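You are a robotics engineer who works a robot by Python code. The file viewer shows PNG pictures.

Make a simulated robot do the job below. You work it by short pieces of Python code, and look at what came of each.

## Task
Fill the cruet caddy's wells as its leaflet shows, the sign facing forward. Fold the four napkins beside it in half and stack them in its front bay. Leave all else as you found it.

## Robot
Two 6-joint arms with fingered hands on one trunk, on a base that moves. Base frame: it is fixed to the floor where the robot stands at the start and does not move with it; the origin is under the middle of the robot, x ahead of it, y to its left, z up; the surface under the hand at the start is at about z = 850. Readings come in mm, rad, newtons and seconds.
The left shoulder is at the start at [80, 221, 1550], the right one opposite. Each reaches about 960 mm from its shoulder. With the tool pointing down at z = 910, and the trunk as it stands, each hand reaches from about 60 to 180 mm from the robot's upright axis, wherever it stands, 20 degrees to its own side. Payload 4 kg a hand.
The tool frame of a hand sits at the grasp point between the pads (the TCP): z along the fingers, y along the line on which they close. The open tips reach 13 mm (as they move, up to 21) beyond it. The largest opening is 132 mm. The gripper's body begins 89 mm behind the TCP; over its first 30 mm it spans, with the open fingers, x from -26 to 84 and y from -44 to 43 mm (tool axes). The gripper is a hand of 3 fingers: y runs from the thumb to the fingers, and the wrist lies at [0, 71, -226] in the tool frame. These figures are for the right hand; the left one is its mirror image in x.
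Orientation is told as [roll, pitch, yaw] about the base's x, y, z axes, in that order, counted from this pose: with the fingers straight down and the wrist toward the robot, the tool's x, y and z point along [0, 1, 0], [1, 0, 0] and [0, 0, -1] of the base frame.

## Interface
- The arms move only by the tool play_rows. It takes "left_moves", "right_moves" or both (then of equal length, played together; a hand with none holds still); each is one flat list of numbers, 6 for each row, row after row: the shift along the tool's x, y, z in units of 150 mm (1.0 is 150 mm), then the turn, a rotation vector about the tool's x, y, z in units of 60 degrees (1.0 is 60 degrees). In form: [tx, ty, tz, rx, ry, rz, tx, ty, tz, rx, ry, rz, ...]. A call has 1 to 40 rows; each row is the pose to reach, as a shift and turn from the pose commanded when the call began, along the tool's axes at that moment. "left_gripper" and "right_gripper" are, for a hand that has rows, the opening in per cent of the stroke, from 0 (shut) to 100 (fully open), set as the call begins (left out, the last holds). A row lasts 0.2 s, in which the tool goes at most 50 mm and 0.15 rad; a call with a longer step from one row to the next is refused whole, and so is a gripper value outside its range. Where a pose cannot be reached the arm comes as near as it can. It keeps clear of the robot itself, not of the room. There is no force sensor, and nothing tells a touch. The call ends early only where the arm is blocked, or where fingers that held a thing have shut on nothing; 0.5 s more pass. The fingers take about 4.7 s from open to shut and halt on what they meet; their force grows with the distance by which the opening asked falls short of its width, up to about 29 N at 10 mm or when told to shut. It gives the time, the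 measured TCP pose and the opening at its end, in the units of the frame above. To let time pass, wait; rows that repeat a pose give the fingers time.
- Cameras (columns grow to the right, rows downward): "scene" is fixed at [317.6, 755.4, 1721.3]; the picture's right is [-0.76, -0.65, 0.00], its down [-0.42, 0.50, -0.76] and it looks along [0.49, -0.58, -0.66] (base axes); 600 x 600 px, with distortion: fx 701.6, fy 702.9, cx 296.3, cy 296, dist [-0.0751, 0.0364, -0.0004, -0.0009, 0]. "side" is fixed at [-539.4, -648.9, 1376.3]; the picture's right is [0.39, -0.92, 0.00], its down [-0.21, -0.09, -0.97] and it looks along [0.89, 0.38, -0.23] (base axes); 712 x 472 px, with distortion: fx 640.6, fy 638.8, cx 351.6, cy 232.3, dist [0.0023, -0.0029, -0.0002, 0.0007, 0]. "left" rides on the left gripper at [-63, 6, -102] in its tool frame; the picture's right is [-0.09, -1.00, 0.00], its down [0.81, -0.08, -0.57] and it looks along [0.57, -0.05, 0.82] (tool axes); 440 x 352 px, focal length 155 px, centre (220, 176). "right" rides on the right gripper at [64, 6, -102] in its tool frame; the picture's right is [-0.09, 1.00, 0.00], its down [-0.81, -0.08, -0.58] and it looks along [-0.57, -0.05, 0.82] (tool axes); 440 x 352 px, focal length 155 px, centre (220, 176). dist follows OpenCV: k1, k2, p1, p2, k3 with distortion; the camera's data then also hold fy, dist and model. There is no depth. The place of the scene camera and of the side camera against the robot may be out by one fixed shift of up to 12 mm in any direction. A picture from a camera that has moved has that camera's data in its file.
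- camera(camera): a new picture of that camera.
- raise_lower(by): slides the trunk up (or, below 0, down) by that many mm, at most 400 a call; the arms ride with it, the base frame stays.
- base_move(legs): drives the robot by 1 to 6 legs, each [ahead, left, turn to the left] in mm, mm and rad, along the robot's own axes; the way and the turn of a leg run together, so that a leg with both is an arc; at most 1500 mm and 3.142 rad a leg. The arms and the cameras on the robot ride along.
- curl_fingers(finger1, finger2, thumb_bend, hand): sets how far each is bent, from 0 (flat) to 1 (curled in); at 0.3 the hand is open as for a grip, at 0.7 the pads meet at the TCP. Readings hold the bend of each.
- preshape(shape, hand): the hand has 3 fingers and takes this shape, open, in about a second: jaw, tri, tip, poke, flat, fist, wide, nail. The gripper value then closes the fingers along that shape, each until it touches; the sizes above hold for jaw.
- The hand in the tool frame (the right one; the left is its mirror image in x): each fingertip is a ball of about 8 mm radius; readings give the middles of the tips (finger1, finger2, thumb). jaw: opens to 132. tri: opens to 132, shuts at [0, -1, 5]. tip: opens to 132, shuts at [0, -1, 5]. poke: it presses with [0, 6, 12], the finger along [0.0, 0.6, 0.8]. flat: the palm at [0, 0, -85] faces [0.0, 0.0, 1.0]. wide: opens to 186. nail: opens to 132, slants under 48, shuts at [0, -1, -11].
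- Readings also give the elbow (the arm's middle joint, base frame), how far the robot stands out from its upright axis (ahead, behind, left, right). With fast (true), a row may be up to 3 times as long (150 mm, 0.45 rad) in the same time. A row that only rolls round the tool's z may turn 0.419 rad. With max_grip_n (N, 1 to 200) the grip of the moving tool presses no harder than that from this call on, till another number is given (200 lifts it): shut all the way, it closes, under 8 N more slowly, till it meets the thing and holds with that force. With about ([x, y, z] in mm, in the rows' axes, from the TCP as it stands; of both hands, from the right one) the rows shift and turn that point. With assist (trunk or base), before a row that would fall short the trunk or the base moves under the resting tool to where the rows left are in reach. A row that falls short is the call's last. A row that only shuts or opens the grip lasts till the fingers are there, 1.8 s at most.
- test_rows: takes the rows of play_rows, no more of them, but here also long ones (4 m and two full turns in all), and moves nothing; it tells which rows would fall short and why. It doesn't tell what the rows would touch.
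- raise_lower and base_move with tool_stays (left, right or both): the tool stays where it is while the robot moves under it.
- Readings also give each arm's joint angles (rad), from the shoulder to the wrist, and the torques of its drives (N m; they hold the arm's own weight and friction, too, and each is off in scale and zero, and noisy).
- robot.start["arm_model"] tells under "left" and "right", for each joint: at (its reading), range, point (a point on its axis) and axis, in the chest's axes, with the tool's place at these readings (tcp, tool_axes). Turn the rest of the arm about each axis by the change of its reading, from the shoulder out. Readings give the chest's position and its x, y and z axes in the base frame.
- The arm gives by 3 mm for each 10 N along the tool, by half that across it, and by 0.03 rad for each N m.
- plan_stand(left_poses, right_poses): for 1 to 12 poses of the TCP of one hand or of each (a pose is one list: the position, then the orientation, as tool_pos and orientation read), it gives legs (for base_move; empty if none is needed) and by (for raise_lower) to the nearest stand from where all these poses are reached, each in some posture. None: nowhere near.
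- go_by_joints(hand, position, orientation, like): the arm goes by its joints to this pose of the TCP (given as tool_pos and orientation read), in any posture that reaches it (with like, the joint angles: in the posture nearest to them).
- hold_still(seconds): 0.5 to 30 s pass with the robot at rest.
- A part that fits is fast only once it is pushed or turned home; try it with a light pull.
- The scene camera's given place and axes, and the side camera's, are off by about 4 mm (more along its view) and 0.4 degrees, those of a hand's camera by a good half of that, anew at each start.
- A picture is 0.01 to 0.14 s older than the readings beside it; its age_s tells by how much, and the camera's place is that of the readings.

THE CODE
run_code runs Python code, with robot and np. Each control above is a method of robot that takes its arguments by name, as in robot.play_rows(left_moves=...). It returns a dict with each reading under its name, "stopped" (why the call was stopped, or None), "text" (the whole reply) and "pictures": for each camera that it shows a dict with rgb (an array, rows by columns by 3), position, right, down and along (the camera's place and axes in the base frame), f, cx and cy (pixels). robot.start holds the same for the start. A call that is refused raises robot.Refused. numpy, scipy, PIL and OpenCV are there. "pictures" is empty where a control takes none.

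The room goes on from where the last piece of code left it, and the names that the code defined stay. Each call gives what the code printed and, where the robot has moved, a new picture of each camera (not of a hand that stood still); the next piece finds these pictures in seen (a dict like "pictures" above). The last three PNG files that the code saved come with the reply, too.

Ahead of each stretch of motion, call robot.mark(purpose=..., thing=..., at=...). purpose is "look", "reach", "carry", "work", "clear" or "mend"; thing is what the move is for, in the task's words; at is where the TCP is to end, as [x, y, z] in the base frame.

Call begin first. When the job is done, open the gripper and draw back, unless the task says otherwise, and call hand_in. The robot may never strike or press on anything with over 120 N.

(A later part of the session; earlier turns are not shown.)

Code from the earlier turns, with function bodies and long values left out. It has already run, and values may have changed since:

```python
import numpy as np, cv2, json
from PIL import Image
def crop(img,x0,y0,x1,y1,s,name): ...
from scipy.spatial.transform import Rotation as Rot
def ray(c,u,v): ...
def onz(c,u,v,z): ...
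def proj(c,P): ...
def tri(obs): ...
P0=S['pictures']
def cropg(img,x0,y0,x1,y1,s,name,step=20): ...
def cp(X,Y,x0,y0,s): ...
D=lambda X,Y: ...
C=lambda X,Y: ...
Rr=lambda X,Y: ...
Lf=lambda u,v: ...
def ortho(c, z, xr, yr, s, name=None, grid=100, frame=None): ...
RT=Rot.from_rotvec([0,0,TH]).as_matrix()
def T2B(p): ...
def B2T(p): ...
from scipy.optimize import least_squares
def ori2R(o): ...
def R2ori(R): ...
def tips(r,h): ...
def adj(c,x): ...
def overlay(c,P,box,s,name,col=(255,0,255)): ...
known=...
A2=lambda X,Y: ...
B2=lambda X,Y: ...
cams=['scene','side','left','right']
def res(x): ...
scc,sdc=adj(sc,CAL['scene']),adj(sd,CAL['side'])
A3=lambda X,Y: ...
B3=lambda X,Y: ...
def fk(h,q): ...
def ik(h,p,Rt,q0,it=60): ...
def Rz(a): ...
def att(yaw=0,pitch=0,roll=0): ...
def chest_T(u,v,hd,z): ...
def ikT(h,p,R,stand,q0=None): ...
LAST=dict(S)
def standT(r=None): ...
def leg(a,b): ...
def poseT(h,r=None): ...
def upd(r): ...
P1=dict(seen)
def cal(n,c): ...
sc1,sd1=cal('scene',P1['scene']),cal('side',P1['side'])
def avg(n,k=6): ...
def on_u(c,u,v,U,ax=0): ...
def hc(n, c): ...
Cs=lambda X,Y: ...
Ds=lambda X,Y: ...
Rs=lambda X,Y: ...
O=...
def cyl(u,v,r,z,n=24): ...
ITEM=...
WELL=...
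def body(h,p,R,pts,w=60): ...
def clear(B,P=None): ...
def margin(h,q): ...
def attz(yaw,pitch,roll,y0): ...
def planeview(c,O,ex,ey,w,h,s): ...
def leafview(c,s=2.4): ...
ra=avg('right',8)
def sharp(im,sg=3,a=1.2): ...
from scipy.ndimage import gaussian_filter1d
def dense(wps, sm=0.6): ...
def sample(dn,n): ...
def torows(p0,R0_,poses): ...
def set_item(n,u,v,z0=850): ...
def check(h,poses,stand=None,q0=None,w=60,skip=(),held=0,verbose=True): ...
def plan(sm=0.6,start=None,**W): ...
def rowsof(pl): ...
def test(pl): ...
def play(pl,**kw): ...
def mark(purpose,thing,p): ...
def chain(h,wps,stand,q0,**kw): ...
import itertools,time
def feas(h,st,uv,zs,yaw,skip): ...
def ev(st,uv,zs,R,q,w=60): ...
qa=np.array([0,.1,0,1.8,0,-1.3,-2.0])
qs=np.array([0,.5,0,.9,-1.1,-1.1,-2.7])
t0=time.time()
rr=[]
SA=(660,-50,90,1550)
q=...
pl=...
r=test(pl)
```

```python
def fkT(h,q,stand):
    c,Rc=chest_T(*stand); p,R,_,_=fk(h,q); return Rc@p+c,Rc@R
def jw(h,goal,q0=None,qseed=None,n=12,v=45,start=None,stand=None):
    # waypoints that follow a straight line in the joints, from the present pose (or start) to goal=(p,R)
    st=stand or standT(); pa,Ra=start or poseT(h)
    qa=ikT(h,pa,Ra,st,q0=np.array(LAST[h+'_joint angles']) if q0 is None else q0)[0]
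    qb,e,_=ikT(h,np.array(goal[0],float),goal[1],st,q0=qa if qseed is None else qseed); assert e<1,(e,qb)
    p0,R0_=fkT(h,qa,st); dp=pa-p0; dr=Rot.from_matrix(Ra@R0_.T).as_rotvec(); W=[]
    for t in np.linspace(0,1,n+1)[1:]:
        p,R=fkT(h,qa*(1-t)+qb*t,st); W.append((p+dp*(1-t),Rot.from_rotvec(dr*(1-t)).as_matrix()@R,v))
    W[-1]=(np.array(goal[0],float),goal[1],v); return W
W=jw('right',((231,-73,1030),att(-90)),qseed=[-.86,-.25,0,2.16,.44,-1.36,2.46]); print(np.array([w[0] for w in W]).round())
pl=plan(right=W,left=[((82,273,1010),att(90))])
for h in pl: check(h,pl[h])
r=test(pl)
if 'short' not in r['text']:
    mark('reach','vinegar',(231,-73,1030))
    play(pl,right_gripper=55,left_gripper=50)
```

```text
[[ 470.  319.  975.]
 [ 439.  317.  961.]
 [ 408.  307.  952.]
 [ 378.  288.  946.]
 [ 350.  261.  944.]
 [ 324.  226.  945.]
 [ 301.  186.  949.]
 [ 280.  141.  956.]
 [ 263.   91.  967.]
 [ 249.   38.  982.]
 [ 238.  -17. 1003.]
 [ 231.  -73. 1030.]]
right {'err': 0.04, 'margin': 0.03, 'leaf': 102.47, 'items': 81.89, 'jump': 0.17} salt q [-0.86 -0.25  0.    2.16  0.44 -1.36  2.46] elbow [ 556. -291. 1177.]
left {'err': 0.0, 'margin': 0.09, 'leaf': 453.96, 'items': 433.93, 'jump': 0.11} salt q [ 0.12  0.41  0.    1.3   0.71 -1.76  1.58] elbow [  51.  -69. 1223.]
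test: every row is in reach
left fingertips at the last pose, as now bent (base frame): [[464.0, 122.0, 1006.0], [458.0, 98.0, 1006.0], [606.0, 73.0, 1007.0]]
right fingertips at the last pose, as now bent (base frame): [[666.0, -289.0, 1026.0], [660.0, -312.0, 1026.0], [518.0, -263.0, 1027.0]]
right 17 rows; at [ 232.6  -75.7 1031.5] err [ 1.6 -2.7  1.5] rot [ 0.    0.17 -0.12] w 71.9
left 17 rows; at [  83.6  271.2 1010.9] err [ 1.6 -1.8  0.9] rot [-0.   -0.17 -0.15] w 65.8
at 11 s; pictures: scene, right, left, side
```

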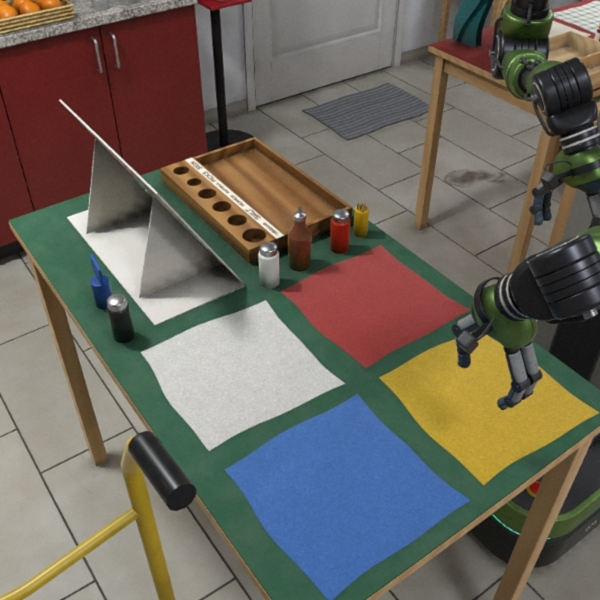

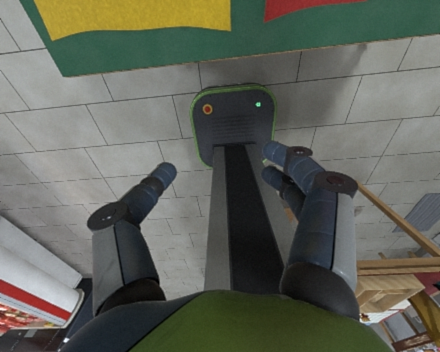

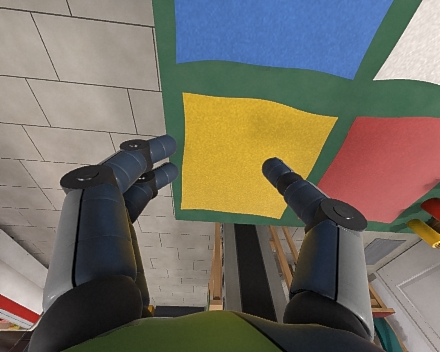

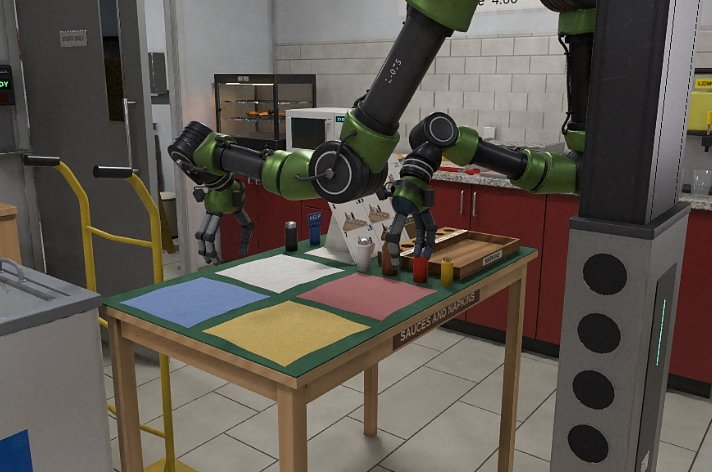

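```python
P2=dict(seen); SCREF=avg('scene',8)
c=P2['right']
for z in (200,250): print([B2T(onz(c,u,v,z)).round() for u,v in [(191,115),(277,112),(232,86),(212,146),(258,142)]])
print(standT())
mark('reach','vinegar',(599,214,1030))
r=upd(robot.base_move(legs=[leg(standT()[:3],(660,-50,90))])); print(standT(),poseT('right')[0],poseT('left')[0], r['stands out'])
```

```text
[array([  48., -220.,  200.]), array([ 540., -250.,  200.]), array([291., -97., 200.]), array([ 145., -423.,  200.]), array([ 440., -423.,  200.])]
[array([  58., -209.,  250.]), array([ 524., -237.,  250.]), array([288., -93., 250.]), array([ 150., -401.,  250.]), array([ 430., -401.,  250.])]
(np.float64(292.5133771338027), np.float64(-337.21888173377494), np.float64(89.83854161872942), 1549.6)
(np.float64(657.4009002945917), np.float64(-60.01355090194438), np.float64(90.239612075321), 1549.6) [ 595.77  202.92 1031.1 ] [ 443.68  548.89 1011.2 ] [700.0, 290.0, 340.0, 350.0]
at 15 s; pictures: scene, right, left, side
```

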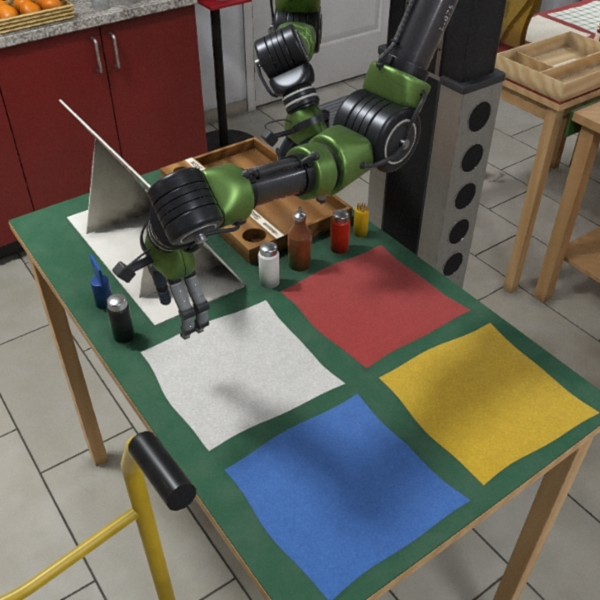

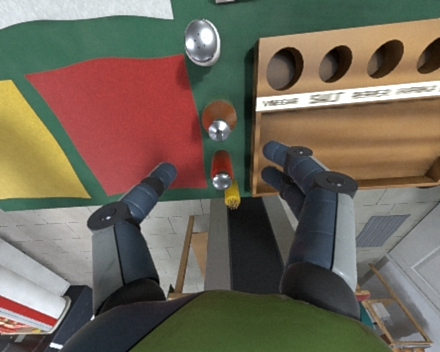

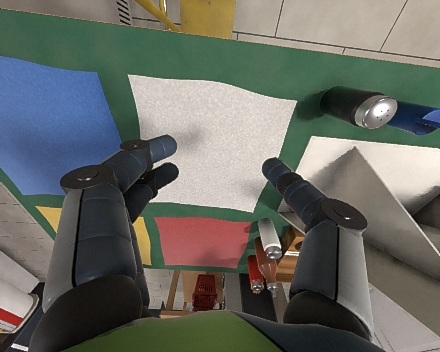

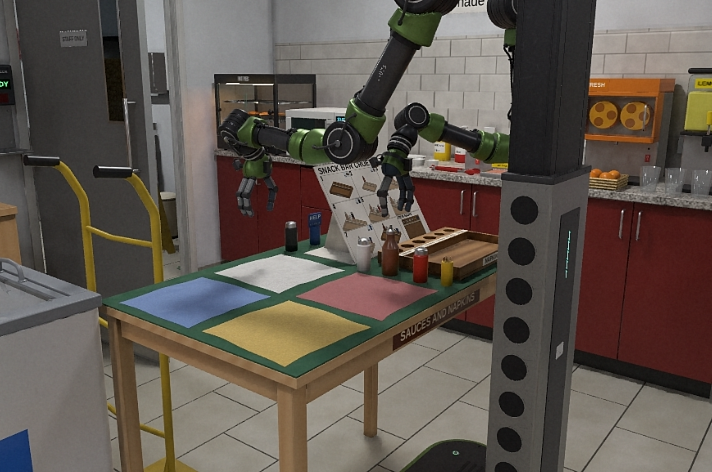

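```python
P3={'right':avg('right'),'left':avg('left'),'scene':seen['scene'],'side':seen['side']}
WR={'vinegar':23.5,'salt':19.7,'pepper':19.7,'paprika':19.7,'picks':15.7,'sign':17}
IR={'vinegar':21.5,'salt':18,'pepper':18,'paprika':18,'picks':14,'sign':15.5}
def marks():
    M=[cyl(*WELL[n],WR[n],887,32) for n in WELL]
    M+=[cyl(*ITEM[n],IR[n],851,24) for n in ITEM]
    M+=[cyl(*ITEM[n],r,z,16) for n,r,z in [('vinegar',21.5,930),('vinegar',0.1,985),('salt',0.1,938),('salt',18,922),('pepper',18,922),('pepper',.1,938),('paprika',18,922),('picks',14,915)]]
    M+=[T2B([[654,294,887],[655,36,886],[1033,293,887],[1035,35,886]])]
    return np.vstack(M)
overlay(P3['right'],marks(),(160,0,440,220),5,'a.png'); overlay(P3['left'],marks(),(230,70,440,310),4,'b.png')
print(LAST['right_fingertips'],LAST['right_bend'],LAST['left_fingertips'])
```

```text
[[11.3, 44.2, 4.6], [-12.0, 44.4, 5.6], [-0.6, -44.8, 4.7]] [0.48, 0.48, 0.48] [[-12.3, 41.2, 5.3], [11.9, 41.4, 5.0], [0.3, -42.3, 3.9]]
at 15 s; pictures: a.png, b.png
```

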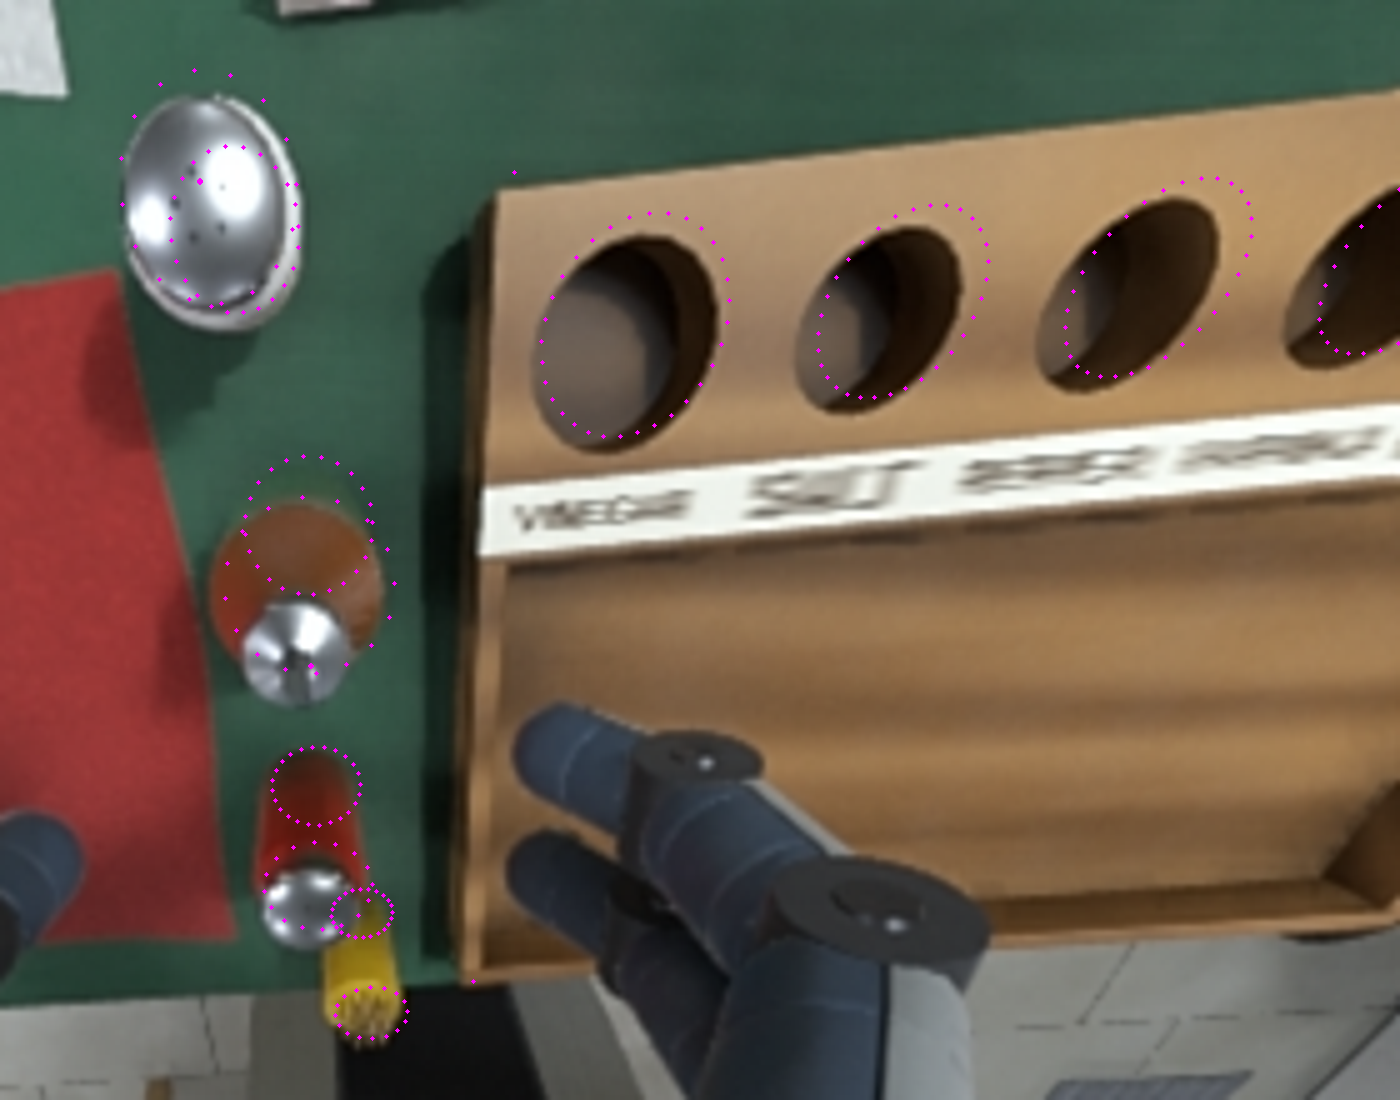

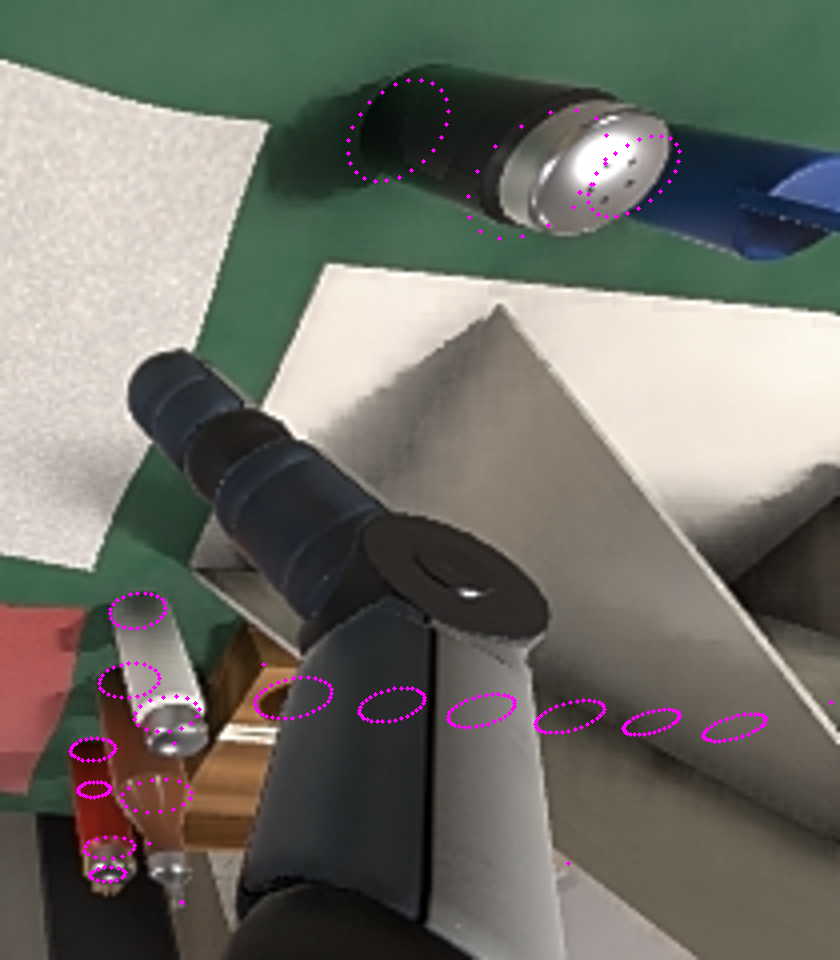

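```python
from scipy.ndimage import map_coordinates
def edge_refine(img,uv,rng=5,sign=0,closed=True):
    g=cv2.GaussianBlur(img.astype(np.float32),(0,0),0.6)
    t=(np.roll(uv,-1,0)-np.roll(uv,1,0)) if closed else np.gradient(uv,axis=0)
    n=np.stack([t[:,1],-t[:,0]],1); n/=np.linalg.norm(n,axis=1)[:,None]
    if closed and np.mean(np.sum(n*(uv-uv.mean(0)),1))<0: n=-n
    s=np.arange(-rng,rng+.01,0.1); out=[];st=[]
    for p,d in zip(uv,n):
        xy=p+s[:,None]*d
        if xy.min()<1 or xy[:,0].max()>img.shape[1]-2 or xy[:,1].max()>img.shape[0]-2: continue
        pr=np.stack([map_coordinates(g[...,k],[xy[:,1],xy[:,0]],order=1) for k in range(3)],1)
        gr=gaussian_filter1d(pr,4,axis=0,order=1)
        m=np.linalg.norm(gr,axis=1) if sign==0 else sign*gr.sum(1)
        i=np.argmax(m)
        if 2<i<len(s)-3: out.append(xy[i]); st.append(m[i]*10)
    return np.array(out),np.array(st)
def onzv(c,uv,z): return B2T(np.array([onz(c,u,v,z) for u,v in uv]))[:,:2]
def circfit(xy,c0,r0):
    s=least_squares(lambda x:np.hypot(*(xy-x[:2]).T)-x[2],[*c0,r0],loss='cauchy',f_scale=0.4); return s.x,s.fun
def wellpts(c,n,c0=None,rng=6,z=887,it=2):
    x=np.array([*(c0 if c0 is not None else WELL[n]),WR[n]])
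    for k in range(it):
        uv,st=edge_refine(c['rgb'],proj(c,cyl(*x,z,48)),rng if k==0 else 1.6,sign=1)
        x,f=circfit(onzv(c,uv,z),x[:2],x[2])
    return uv[np.abs(f)<1.0],x
WOBS=[]
for nme,c,ns,off,rng in [('scene',cal('scene',SCREF),list(WELL),(0,0),2.5),('r1',ra,list(WELL)[:4],(1,0),2.5),('r3',P3['right'],list(WELL)[:4],(-4,-4),4)]:
    for n in ns:
        uv,x=wellpts(c,n,np.array(WELL[n])+off,rng); WOBS.append((nme,n,uv)); print(nme,n,x,len(uv))
def corner(c,u,v,w=3):
    g=cv2.cvtColor(c['rgb'],cv2.COLOR_RGB2GRAY).astype(np.float32); return u,v
print(proj(P3['right'],tips(LAST,'right')),[cp(*p,160,0,5) for p in [(560,752),(552,875),(35,860)]])
a=overlay(P3['right'],tips(LAST,'right'),(130,125,320,205),7,None); b=overlay(P3['left'],tips(LAST,'left'),(120,120,310,200),7,None)
Image.fromarray(np.vstack([a,b])).save('a.png')
cropg(P3['right']['rgb'],0,0,280,215,5,'b.png',10); cropg(P3['left']['rgb'],60,55,340,280,5,'c.png',10)
```

```text
scene vinegar [689.52 259.26  23.52] 45
scene salt [754.48 258.89  19.47] 48
scene pepper [816.19 258.72  19.49] 43
scene paprika [877.89 258.66  19.44] 48
scene picks [935.85 258.51  15.36] 48
scene sign [996.85 258.01  17.39] 46
r1 vinegar [689.59 259.85  22.91] 48
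r1 salt [753.26 259.79  18.62] 48
r1 pepper [814.14 259.53  18.52] 48
r1 paprika [874.4  259.43  18.2 ] 47
r3 vinegar [684.72 256.24  23.59] 48
r3 salt [748.77 256.22  19.63] 48
r3 pepper [809.71 256.07  19.59] 48
r3 paprika [870.24 255.65  19.19] 26
[[276.89 146.66]
 [273.46 171.97]
 [164.46 169.37]] [(271.6, 150.0), (270.0, 174.6), (166.6, 171.6)]
at 15 s; pictures: a.png, b.png, c.png
```

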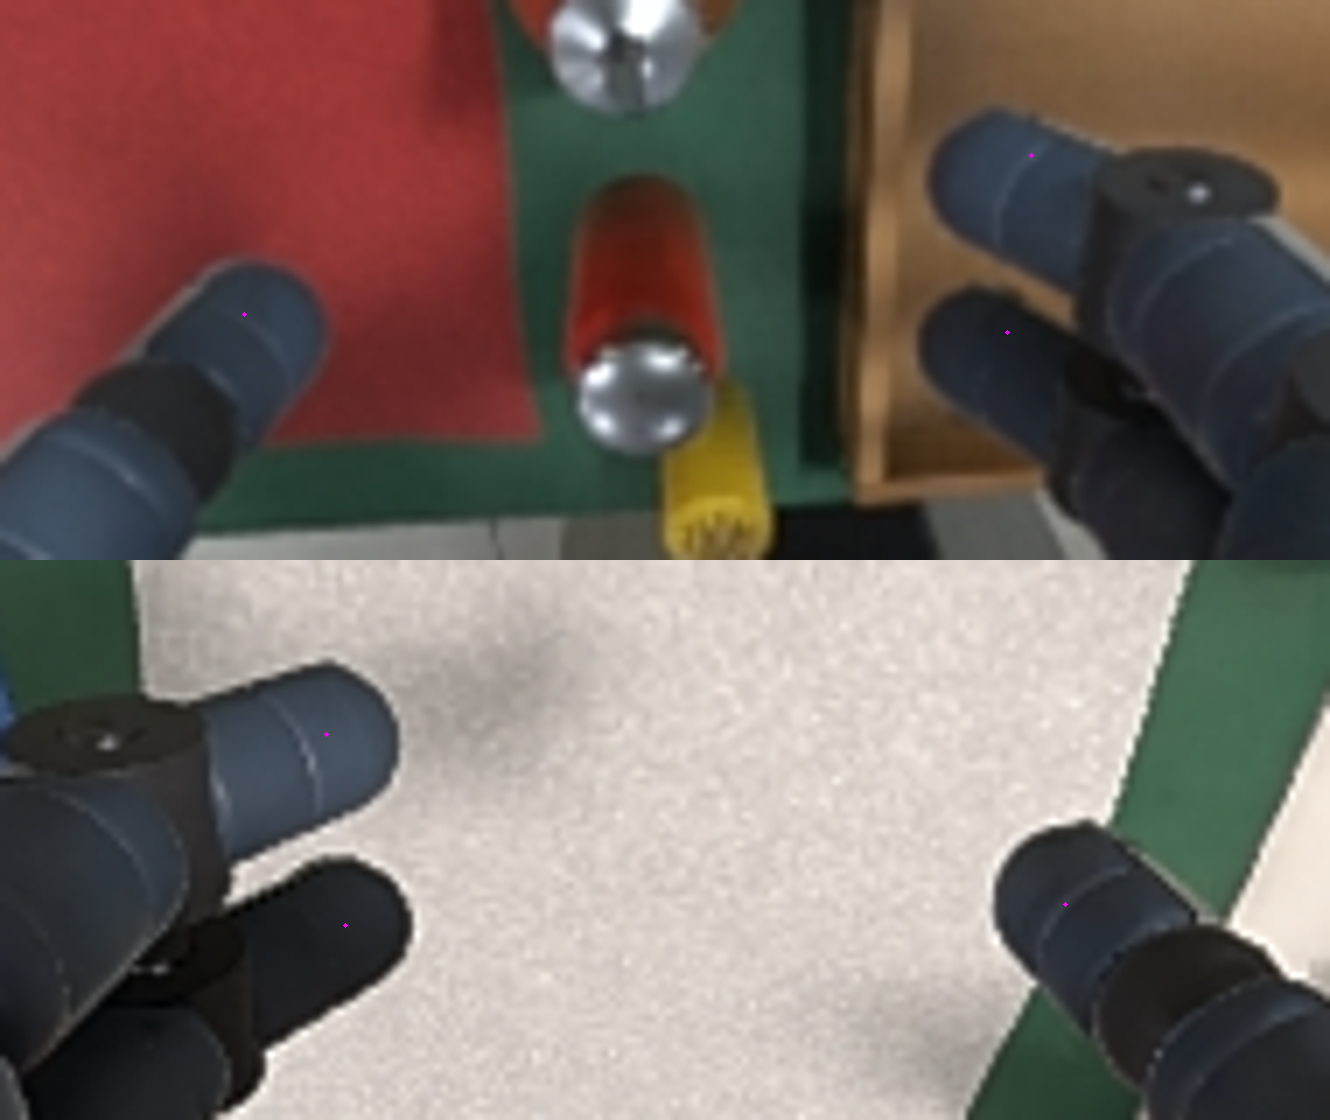

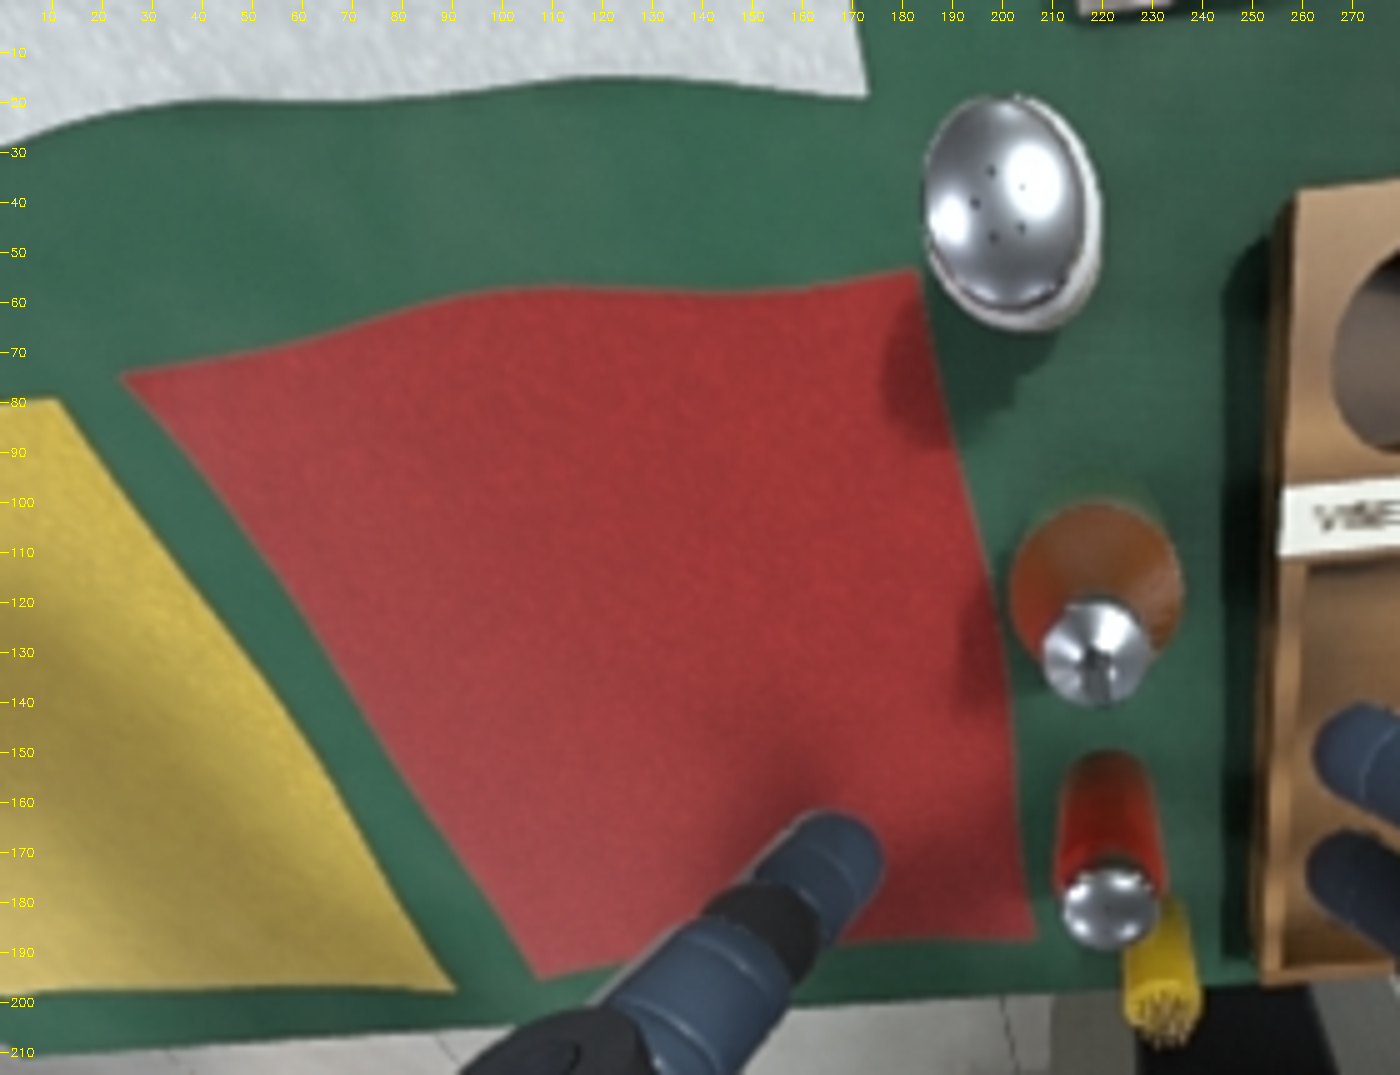

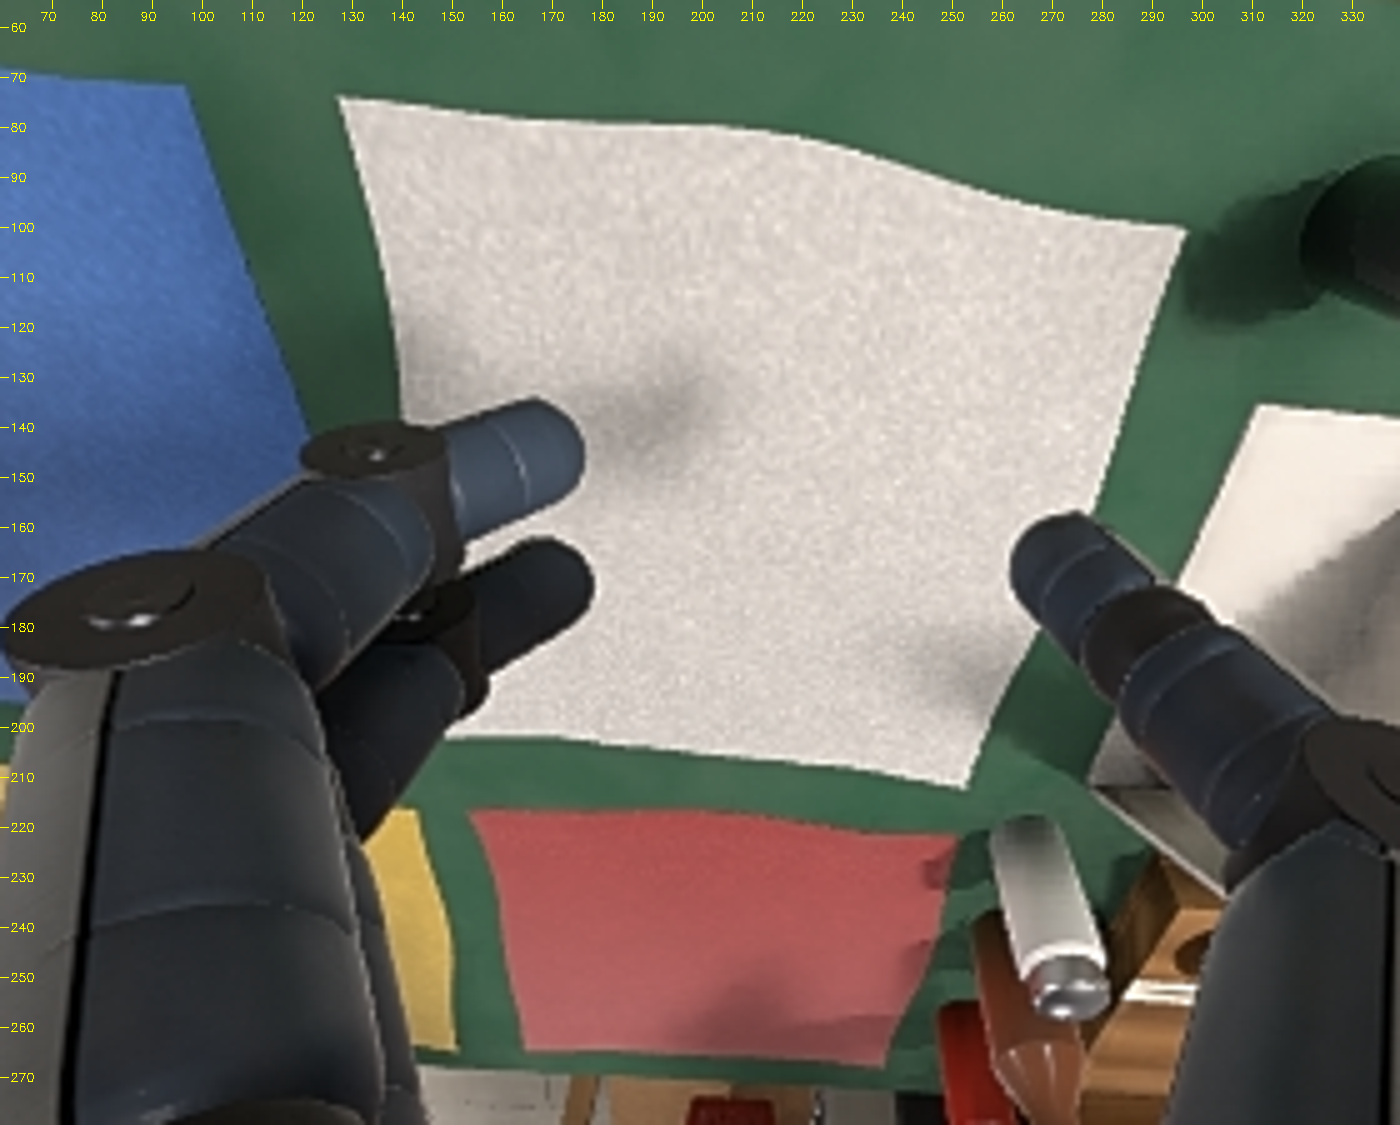

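```python
NC={'w++':(559.2,578.6),'w+-':(547.6,327.3),'w--':(298.5,335.9),'w-+':(310.5,587.7),'b++':(267.6,585.9),'b+-':(268.4,333.7),'b--':(20.7,331),'b-+':(19,581),
'y++':(276,282.3),'y-+':(26.7,295.8),'y--':(10.9,44.9),'y+-':(259.2,31.1),'r--':(303.9,35),'r+-':(552,38.7),'r++':(551.3,289.5),'r-+':(302,286)}
def sidecorner(c,k):
    # fit the two edges next to the corner in the picture and cut them
    P=np.array(NC[k]); o={'+':'-','-':'+'}; n1=k[0]+o[k[1]]+k[2]; n2=k[0]+k[1]+o[k[2]]
    L=[]; uv0=proj(c,T2B([*P,851]))[0]; off=np.zeros(2)
    for it in range(2):
        L=[]
        for nb in (n1,n2):
            d=np.array(NC[nb])-P; d/=np.linalg.norm(d)
            uv=proj(c,T2B([[*(P+d*t),851] for t in np.linspace(9,30,14)]))+off
            e,st=edge_refine(c['rgb'],uv,5 if it==0 else 2,closed=False)
            if len(e)<8: return None
            m=e.mean(0); w=np.linalg.svd(e-m)[2]; 
            if it==1 and np.abs((e-m)@w[1]).max()>0.5: return None
            L.append((w[1],w[1]@m))
        x=np.linalg.solve([L[0][0],L[1][0]],[L[0][1],L[1][1]]); off=x-uv0
        if np.linalg.norm(off)>8: return None
    return x
PIC={'scene':(SCREF,'scene',None),'side':(P2['side'],'side',None),'r0':(P0['right'],'right',0),'l0':(P0['left'],'left',0),'r1':(ra,'right',1),'l1':(P1['left'],'left',1),'r2':(P2['right'],'right',1),'l2':(P2['left'],'left',1),'r3':(P3['right'],'right',2),'l3':(P3['left'],'left',2)}
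COBS=[]; tiles=[]
for nme,(c,cam,sid) in PIC.items():
    cc=cal(cam,c)
    for k in NC:
        Pw=T2B([*NC[k],851])
        if (Pw-cc['position'])@cc['along']<20: continue
        uv=proj(cc,Pw)[0]; H,W_=c['rgb'].shape[:2]
        if not(4<uv[0]<W_-4 and 4<uv[1]<H-4): continue
        x=sidecorner(cc,k)
        if x is None: continue
        COBS.append((nme,k,x))
        t=cv2.warpAffine(c['rgb'],np.array([[5,0,50-5*x[0]],[0,5,50-5*x[1]]]),(100,100),flags=cv2.INTER_CUBIC); cv2.circle(t,(50,50),1,(255,0,255),-1); cv2.putText(t,nme+k,(1,10),0,0.4,(255,255,0),1); tiles.append(t)
while len(tiles)%12: tiles.append(tiles[0]*0)
Image.fromarray(np.vstack([np.hstack(tiles[i:i+12]) for i in range(0,len(tiles),12)])).save('a.png'); print(len(COBS))
def on_toolx(h,c,r,u,v,X):
    o,d=ray(c,u,v); R=ori2R(r[h+'_orientation']); o=R.T@(o-r[h+'_tool_pos']); d=R.T@d; return o+d*(X-o[0])/d[0]
print('discs',on_toolx('right',P3['right'],LAST,299.7,151.5,23),on_toolx('right',P3['right'],LAST,336,181,25),on_toolx('right',P3['right'],LAST,107,213,13))
```

```text
62
discs [ 23.    45.25 -27.36] [ 25.    46.19 -55.97] [ 13.   -50.5  -52.96]
at 15 s; pictures: a.png
```

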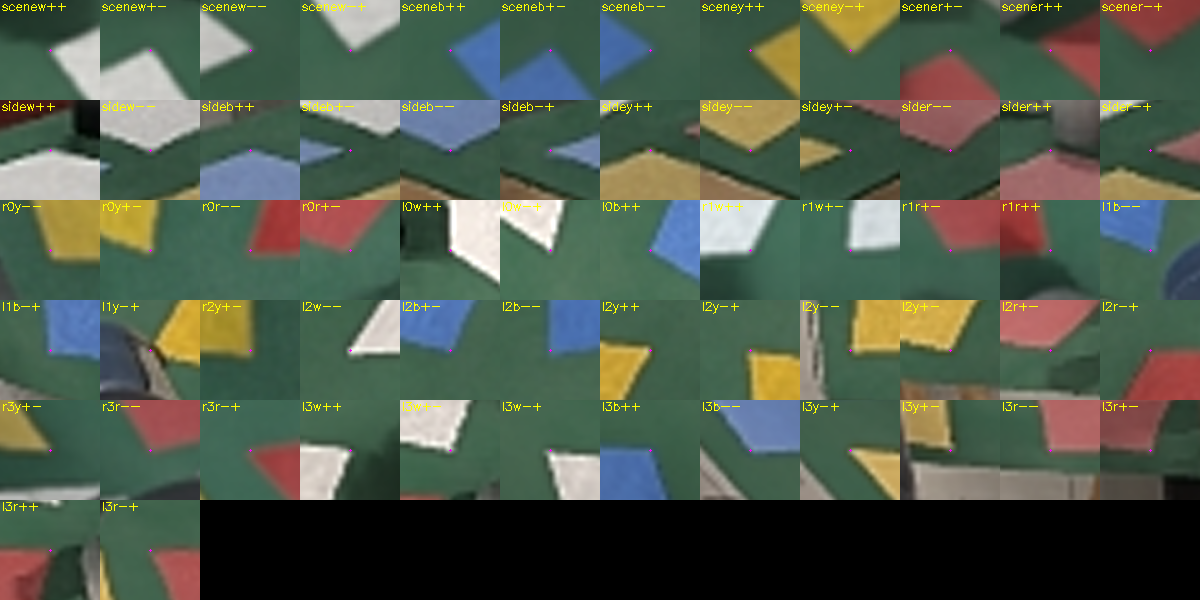

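```python
COBS=[o for o in COBS if not(o[0]=='l1' and o[1]=='y+-')]
for k,p in [('w+-',(869,98)),('r++',(918,269)),('y++',(57,398)),('r+-',(1037,939))]: COBS.append(('r3',k,np.array(cp(*p,0,0,5))))
TOBS=[('r3',P,np.array(cp(*p,130,125,7))) for P,p in zip(tips(LAST,'right'),[(996,175),(981,349),(260,328)])]+[('l3',P,np.array(cp(p[0],p[1]-560,120,120,7))) for P,p in zip(tips(LAST,'left'),[(329,732),(348,921),(1062,894)])]
TOBS+=[(n,P,np.array(uv)) for n,P,uv in known]
STC={0:np.array([0,0,0.]),1:T2B([292,-337,0]),2:T2B([657,-60,0])}
NK=list(NC); WN=list(WELL)
def rays(c,uv):
    uv=np.asarray(uv,float); fx=c['f']; fy=c.get('fy',fx)
    if 'dist' in c: p=cv2.undistortPoints(uv[:,None,:],np.array([[fx,0,c['cx']],[0,fy,c['cy']],[0,0,1]]),np.array(c['dist'],float))[:,0]
    else: p=(uv-[c['cx'],c['cy']])/fx
    return p[:,:1]*np.array(c['right'])+p[:,1:]*np.array(c['down'])+np.array(c['along'])
def onzv(c,uv,z):
    d=rays(c,uv); o=np.array(c['position']); return B2T(o+d*((z-o[2])/d[:,2])[:,None])[:,:2]
def camx(nme,x):
    c,cam,sid=PIC[nme]; i=cams.index(cam); y=x[6*i:6*i+6]
    M=np.stack([c['right'],c['down'],c['along']],1); c=adj(c,np.concatenate([M@y[:3],M@y[3:]]))
    if sid is not None:
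        b=x[24+3*sid:27+3*sid]; Rb=Rz(b[2]); pos=STC[sid]+Rb@(c['position']-STC[sid])+[b[0],b[1],0]
        c=adj(c,np.concatenate([pos-c['position'],[0,0,b[2]]]))
    return c
def resB(x,sb=1.0):
    r=[]
    for i in range(4):
        sp,sr=(np.array([7,7,9]),0.007) if i<2 else (np.array([2.3,2.3,5]),0.0042)
        r+=list(x[6*i:6*i+3]/sp)+list(x[6*i+3:6*i+6]/sr)
    r+=list(x[24:30]/np.array([sb,sb,sb*.002]*2))+list(x[30:33]/1e-3)
    cs={n:camx(n,x) for n in PIC}; zt,zw=x[33:35]; N=x[35:67].reshape(16,2); Wl=x[67:85].reshape(6,3)
    for n,k,uv in COBS: r+=list((proj(cs[n],T2B([*N[NK.index(k)],zt]))[0]-uv)/0.5)
    for n,P,uv in TOBS: r+=list((proj(cs[n],P)[0]-uv)/0.8)
    for n,k,uv in WOBS:
        w=Wl[WN.index(k)]; xy=onzv(cs[n],uv,zw); dist=np.linalg.norm(cs[n]['position']-T2B([*w[:2],zw]))/cs[n]['f']
        r+=list((np.hypot(*(xy-w[:2]).T)-w[2])/(dist*1.3))
    return np.array(r)
xb=np.concatenate([np.zeros(33),[851,887],np.ravel([NC[k] for k in NK]),np.ravel([[*WELL[k],WR[k]] for k in WN])])
xs=np.concatenate([[1,1,1,.002,.002,.002]*4,[1,1,.002]*3,np.ones(52)])
for sb in (0.3,3):
    so=least_squares(resB,xb,x_scale=xs,loss='soft_l1',kwargs=dict(sb=sb)); x=so.x
    print('sb',sb,'cost',so.cost,len(so.fun))
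    for i,n in enumerate(cams): print(' ',n,x[6*i:6*i+3],x[6*i+3:6*i+6]*1000)
    print('  base',x[24:30]*([1,1,1000]*2),'z',x[33:35]); print(x[67:85].reshape(6,3).T)
    if sb==0.3: XB=x.copy()
print(dict(zip(NK,XB[35:67].reshape(16,2).round(1).tolist())))
```

```text
sb 0.3 cost 47.52245756454921 836
  scene [4.13 1.53 9.42] [1.09 3.56 1.51]
  side [-0.93  5.44  9.67] [-5.81 -1.38 -2.18]
  left [-0.23  0.47  2.6 ] [-0.31  3.12 -1.32]
  right [ 0.74 -1.83 -7.05] [-0.88  2.23  0.57]
  base [-0.31  0.16  0.18  0.05 -0.03  0.07] z [852.56 889.37]
[[687.31 752.04 813.7  875.03 933.1  993.97]
 [261.33 261.24 261.15 260.97 261.05 260.71]
 [ 23.55  19.47  19.43  19.13  15.33  17.34]]
sb 3 cost 44.77143841584613 836
  scene [4.1  2.09 8.26] [1.4  3.69 1.56]
  side [-2.65  5.42  7.83] [-5.95 -0.33 -1.88]
  left [-0.38  0.47  2.47] [ 0.24  2.79 -0.94]
  right [ 0.75 -1.71 -7.1 ] [-1.19  2.09  1.16]
  base [-1.55  1.23 -0.61 -0.28 -0.04  0.33] z [852.33 889.18]
[[687.45 752.28 814.04 875.49 933.6  994.56]
 [261.12 261.   260.89 260.69 260.77 260.41]
 [ 23.59  19.5   19.46  19.17  15.35  17.36]]
{'w++': [557.9, 580.4], 'w+-': [546.4, 328.4], 'w--': [297.1, 338.4], 'w-+': [309.6, 589.3], 'b++': [266.8, 587.1], 'b+-': [268.4, 335.5], 'b--': [19.6, 332.0], 'b-+': [19.7, 581.9], 'y++': [275.2, 283.9], 'y-+': [26.9, 297.3], 'y--': [10.8, 46.5], 'y+-': [258.8, 32.8], 'r--': [303.8, 37.4], 'r+-': [553.3, 41.2], 'r++': [550.8, 292.5], 'r-+': [302.1, 288.6]}
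at 15 s; pictures: none, as the robot has not moved
```

```python
def cal(n,c):
    y=XB[6*cams.index(n):6*cams.index(n)+6]; M=np.stack([c['right'],c['down'],c['along']],1)
    return adj(c,np.concatenate([M@y[:3],M@y[3:]]))
for k,w in zip(WN,XB[67:85].reshape(6,3)): WELL[k]=tuple(w[:2]); WR[k]=w[2]
NC={k:tuple(v) for k,v in zip(NK,XB[35:67].reshape(16,2))}
ZW=889.3; ZT=851.5
scK,sdK,r1K,r3K,l3K=cal('scene',SCREF),cal('side',P1['side']),cal('right',ra),cal('right',P3['right']),cal('left',P3['left'])
def recam(o):
    c=o[0]; return ({id(scc):scK,id(sc1):scK,id(sdc):sdK,id(sd1):sdK,id(P1['right']):r1K}[id(c)],)+tuple(o[1:])
R3=lambda X,Y:(r3K,)+cp(X,Y,0,0,5)
ex={'salt':[R3(1005,205)],'vin':[],'pap':[R3(1110,908)],'picks':[R3(1162,1005)],'pep':[(l3K,)+cp(612,176,230,70,4)]}
for k in ['salt','vin','pap','picks','pep','sign tl','sign tr','c_br','c_bl','c_fl','c_fr']:
    P,e=tri([recam(o) for o in O[k]]+ex.get(k,[])); print(k,B2T(P).round(1),e)
def silfit(cs,c0,r0,zs):
    # fit a standing cylinder to its side outlines
    x=np.array([*c0,r0],float)
    for it in range(2):
        Ls=[]
        for c in cs:
            o=B2T(c['position']); d=x[:2]-o[:2]; D=np.linalg.norm(d); d/=D; n=np.array([-d[1],d[0]]); al=np.arcsin(x[2]/D)
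            for s in (-1,1):
                t=x[:2]+x[2]*(s*n*np.cos(al)-d*np.sin(al))
                uv=proj(c,T2B([[*t,z] for z in zs])); e,st=edge_refine(c['rgb'],uv,2.5 if it==0 else 1.5,closed=False)
                if len(e)<3: continue
                dd=(rays(c,e)@RT)[:,:2]; dd/=np.linalg.norm(dd,axis=1)[:,None]; nn=np.stack([-dd[:,1],dd[:,0]],1)
                Ls.append((o[:2],nn,s,np.linalg.norm(o-[*x[:2],np.mean(zs)])/c['f']))
        so=least_squares(lambda y:np.concatenate([((nn@(o-y[:2]))*s-y[2])/(0.3*w) for o,nn,s,w in Ls]),x,loss='cauchy'); x=so.x
    return x,round(float(np.sqrt(np.mean(so.fun**2))),2)
print('vin',silfit([scK,sdK,r1K],(598,215),21.5,np.linspace(865,925,10)))
print('salt',silfit([scK,sdK,r1K,l3K],(584,293),17.5,np.linspace(865,915,10)))
print('pap',silfit([scK,sdK,r3K],(593,117),17.5,np.linspace(865,915,10)))
print('picks',silfit([scK,sdK,r3K],(609,51),14,np.linspace(860,910,10)))
print('pep',silfit([scK,sdK,r1K,l3K],(608,585),17.5,np.linspace(865,915,10)))
print('sign',silfit([scK,sdK,l3K],(711,579),15.5,np.linspace(860,895,10)))
```

```text
salt [584.8 293.5 938.7] [2.3, 1.3, 1.8, 1.6]
vin [597.9 214.8 986.2] [1.2, 0.8, 0.8]
pap [593.2 118.3 937.6] [1.2, 2.2, 2.0]
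picks [609.   51.4 915.2] [1.4, 0.8, 2.2]
pep [609.2 586.1 938.5] [2.4, 2.5, 3.1, 3.4]
sign tl [683.2 581.2 952.2] [0.3, 0.8, 0.9]
sign tr [737.4 575.7 950.7] [1.6, 0.3, 1.7]
c_br [1031.3  294.9  888.5] [1.3, 1.1, 0.7]
c_bl [653.  296.  888.1] [2.3, 1.3, 3.0]
c_fl [654.6  37.7 886.7] [1.0, 1.0]
c_fr [1033.7   37.   886.7] [0.1, 0.1]
vin (array([598.18, 215.11,  22.51]), 1.51)
salt (array([585.99, 293.99,  19.19]), 1.12)
pap (array([592.43, 118.21,  19.48]), 1.1)
picks (array([608.98,  49.58,  15.07]), 0.82)
pep (array([610.73, 586.33,  17.75]), 1.03)
sign (array([711.31, 579.32,  15.62]), 1.16)
at 15 s; pictures: none, as the robot has not moved
```

```python
ITEM.update(vinegar=(598.2,215.0),salt=(585.5,293.8),paprika=(592.7,118.2),picks=(609,50.5),pepper=(610,586.2),sign=(711,579))
for n,(u,v) in ITEM.items(): set_item(n,u,v)
def tcp_for(uv,z,R,y0=0.9): return np.array([*uv,z])-R@[0,y0,0]
def grip(h,g,n=1,**kw):
    r=upd(robot.play_rows(**{h+'_moves':[0.]*6*n,h+'_gripper':g},**kw)); print(h,'width',r[h+'_width'],r[h+'_fingertips'],r[h+'_bend'],poseT(h)[0].round(1)); return r
def go(pl,skip=(),held=0,w=60,**kw):
    for h in pl: check(h,pl[h],skip=skip,held=held,w=w)
    r=robot.test_rows(**rowsof(pl))
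    if 'every row is in reach' not in r['text']: raise RuntimeError(r['text'][:600])
    return play(pl,**kw)
R=att(-90); pg=tcp_for(ITEM['vinegar'],917,R)
mark('reach','vinegar',pg)
go(plan(right=[(pg+[0,0,75],R,35),(pg,R,25)]),skip=['vinegar'])
c=cal('right',avg('right',3)); overlay(c,np.vstack([cyl(*ITEM['vinegar'],22,z) for z in (852,930)]+[cyl(*WELL[n],WR[n],ZW) for n in WELL]),(100,0,440,300),3,'a.png')
```

```text
right {'err': 0.0, 'margin': 0.43, 'leaf': 108.66, 'items': 55.51, 'jump': 0.08} salt q [-0.83 -0.26  0.    1.83  0.51 -1.08  2.28] elbow [ 921.  -15. 1178.]
right 6 rows; at [597.5 214.8 916.5] err [ 0.2 -0.2 -0.5] rot [-0.11  0.17 -0.  ] w 71.9
at 16 s; pictures: scene, right, side, a.png
```

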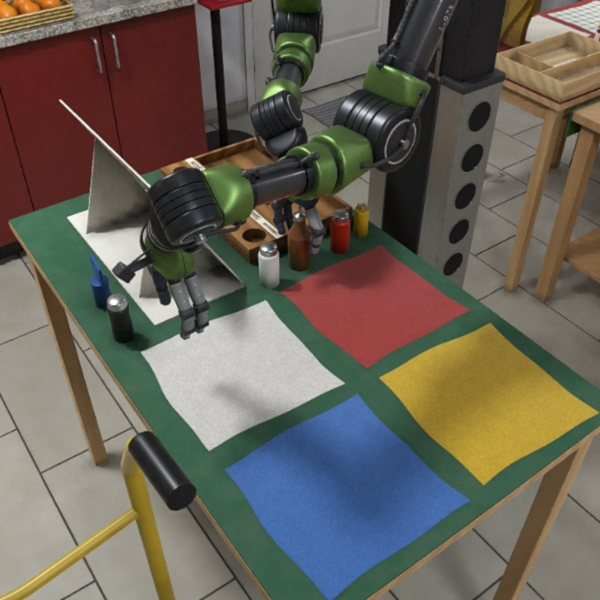

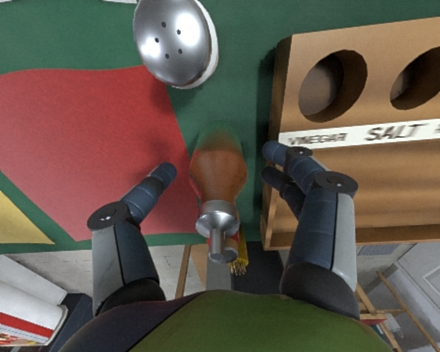

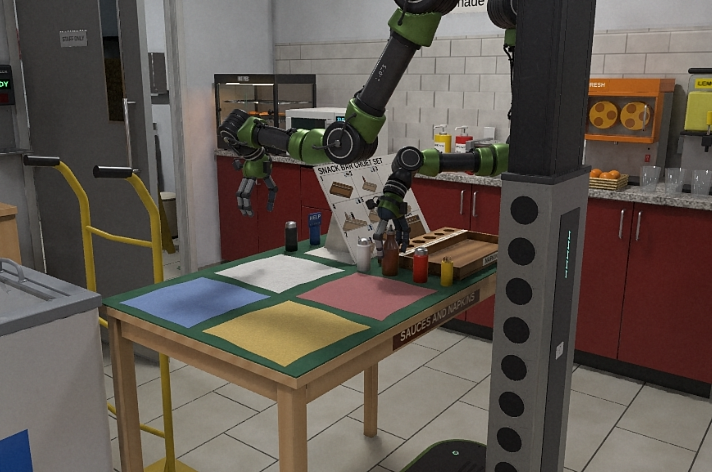

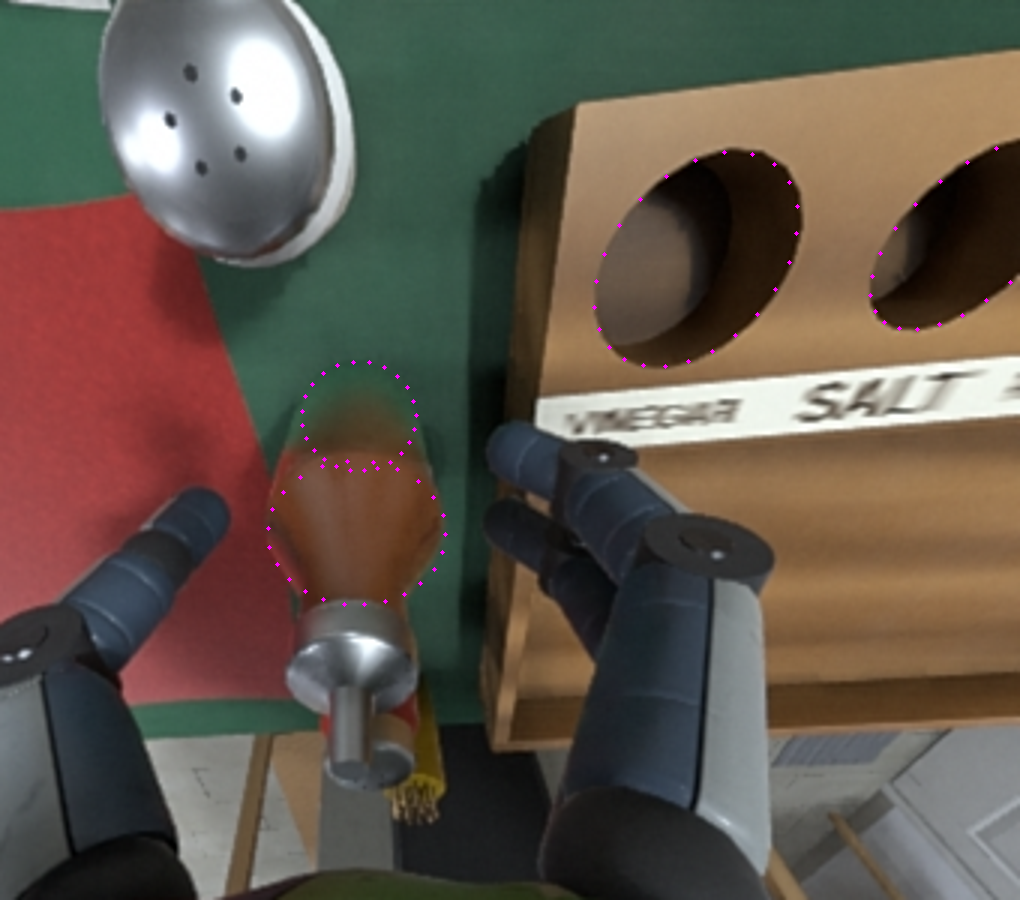

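```python
def inhand(h,n):
    p,R=poseT(h); return R.T@(np.array([*ITEM[n],ZT])-p), R.T@np.array([0,0,1.])
CG=c
r=grip('right',0,max_grip_n=15)
c1=cal('right',avg('right',3))
HB,HA=inhand('right','vinegar'); print(HB,HA)
assert 38<r['right_width']<47
p0,R=poseT('right'); Rw=att(-100); ph=np.array([*WELL['vinegar'],ZW+8])-Rw@HB
mark('carry','vinegar',ph-[0,0,38])
go(plan(right=[(p0+[0,0,62],R,25),(ph+[0,0,14],Rw,35),(ph,Rw,15)]),skip=['vinegar'])
def heldview(h,n,name='a.png',box=(140,60,300,260),s=5,ztop=78):
    c=cal(h,avg(h,3)); p,R=poseT(h); b=p+R@HB; a=R@HA
    print('foot',b.round(1),'well',np.round(WELL[n],1),'tilt',np.degrees(a[:2]).round(2))
    A=overlay(c,np.vstack([cyl(*b[:2],IR[n],b[2]),cyl(*(b+a*ztop)[:2],IR[n],b[2]+ztop)]),box,s,None)
    for u,v in proj(c,cyl(*WELL[n],WR[n],ZW,32)): cv2.circle(A,(int((u-box[0]+.5)*s),int((v-box[1]+.5)*s)),2,(0,255,255),-1)
    if name: Image.fromarray(A).save(name)
    return c,A
IR.update(vinegar=22)
c2,A=heldview('right','vinegar',None)
Image.fromarray(np.hstack([overlay(c1,np.vstack([cyl(*ITEM['vinegar'],22,z) for z in (852,930)]),(140,60,300,260),5,None),A])).save('a.png')
```

```text
right width 39.4 [[11.9, 27.0, 4.5], [-12.1, 27.2, 5.0], [0.0, -27.7, 2.7]] [0.59, 0.59, 0.58] [597.5 214.7 916.4]
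[ 0.41  0.9  64.9 ] [-0. -0. -1.]
right {'err': 0.03, 'margin': 0.5, 'leaf': 92.95, 'items': 43.78, 'jump': 0.11} salt q [-0.49 -0.34  0.    2.03  0.56 -1.26  2.19] elbow [ 920.  -54. 1183.]
right 8 rows; at [686.7 261.7 962.9] err [0.4 0.7 0.7] rot [ 0.28 -0.05  0.09] w 39.3
foot [687.7 262.3 898. ] well [687.3 261.3] tilt [-0.24 -0.37]
at 20 s; pictures: scene, right, side, a.png
```

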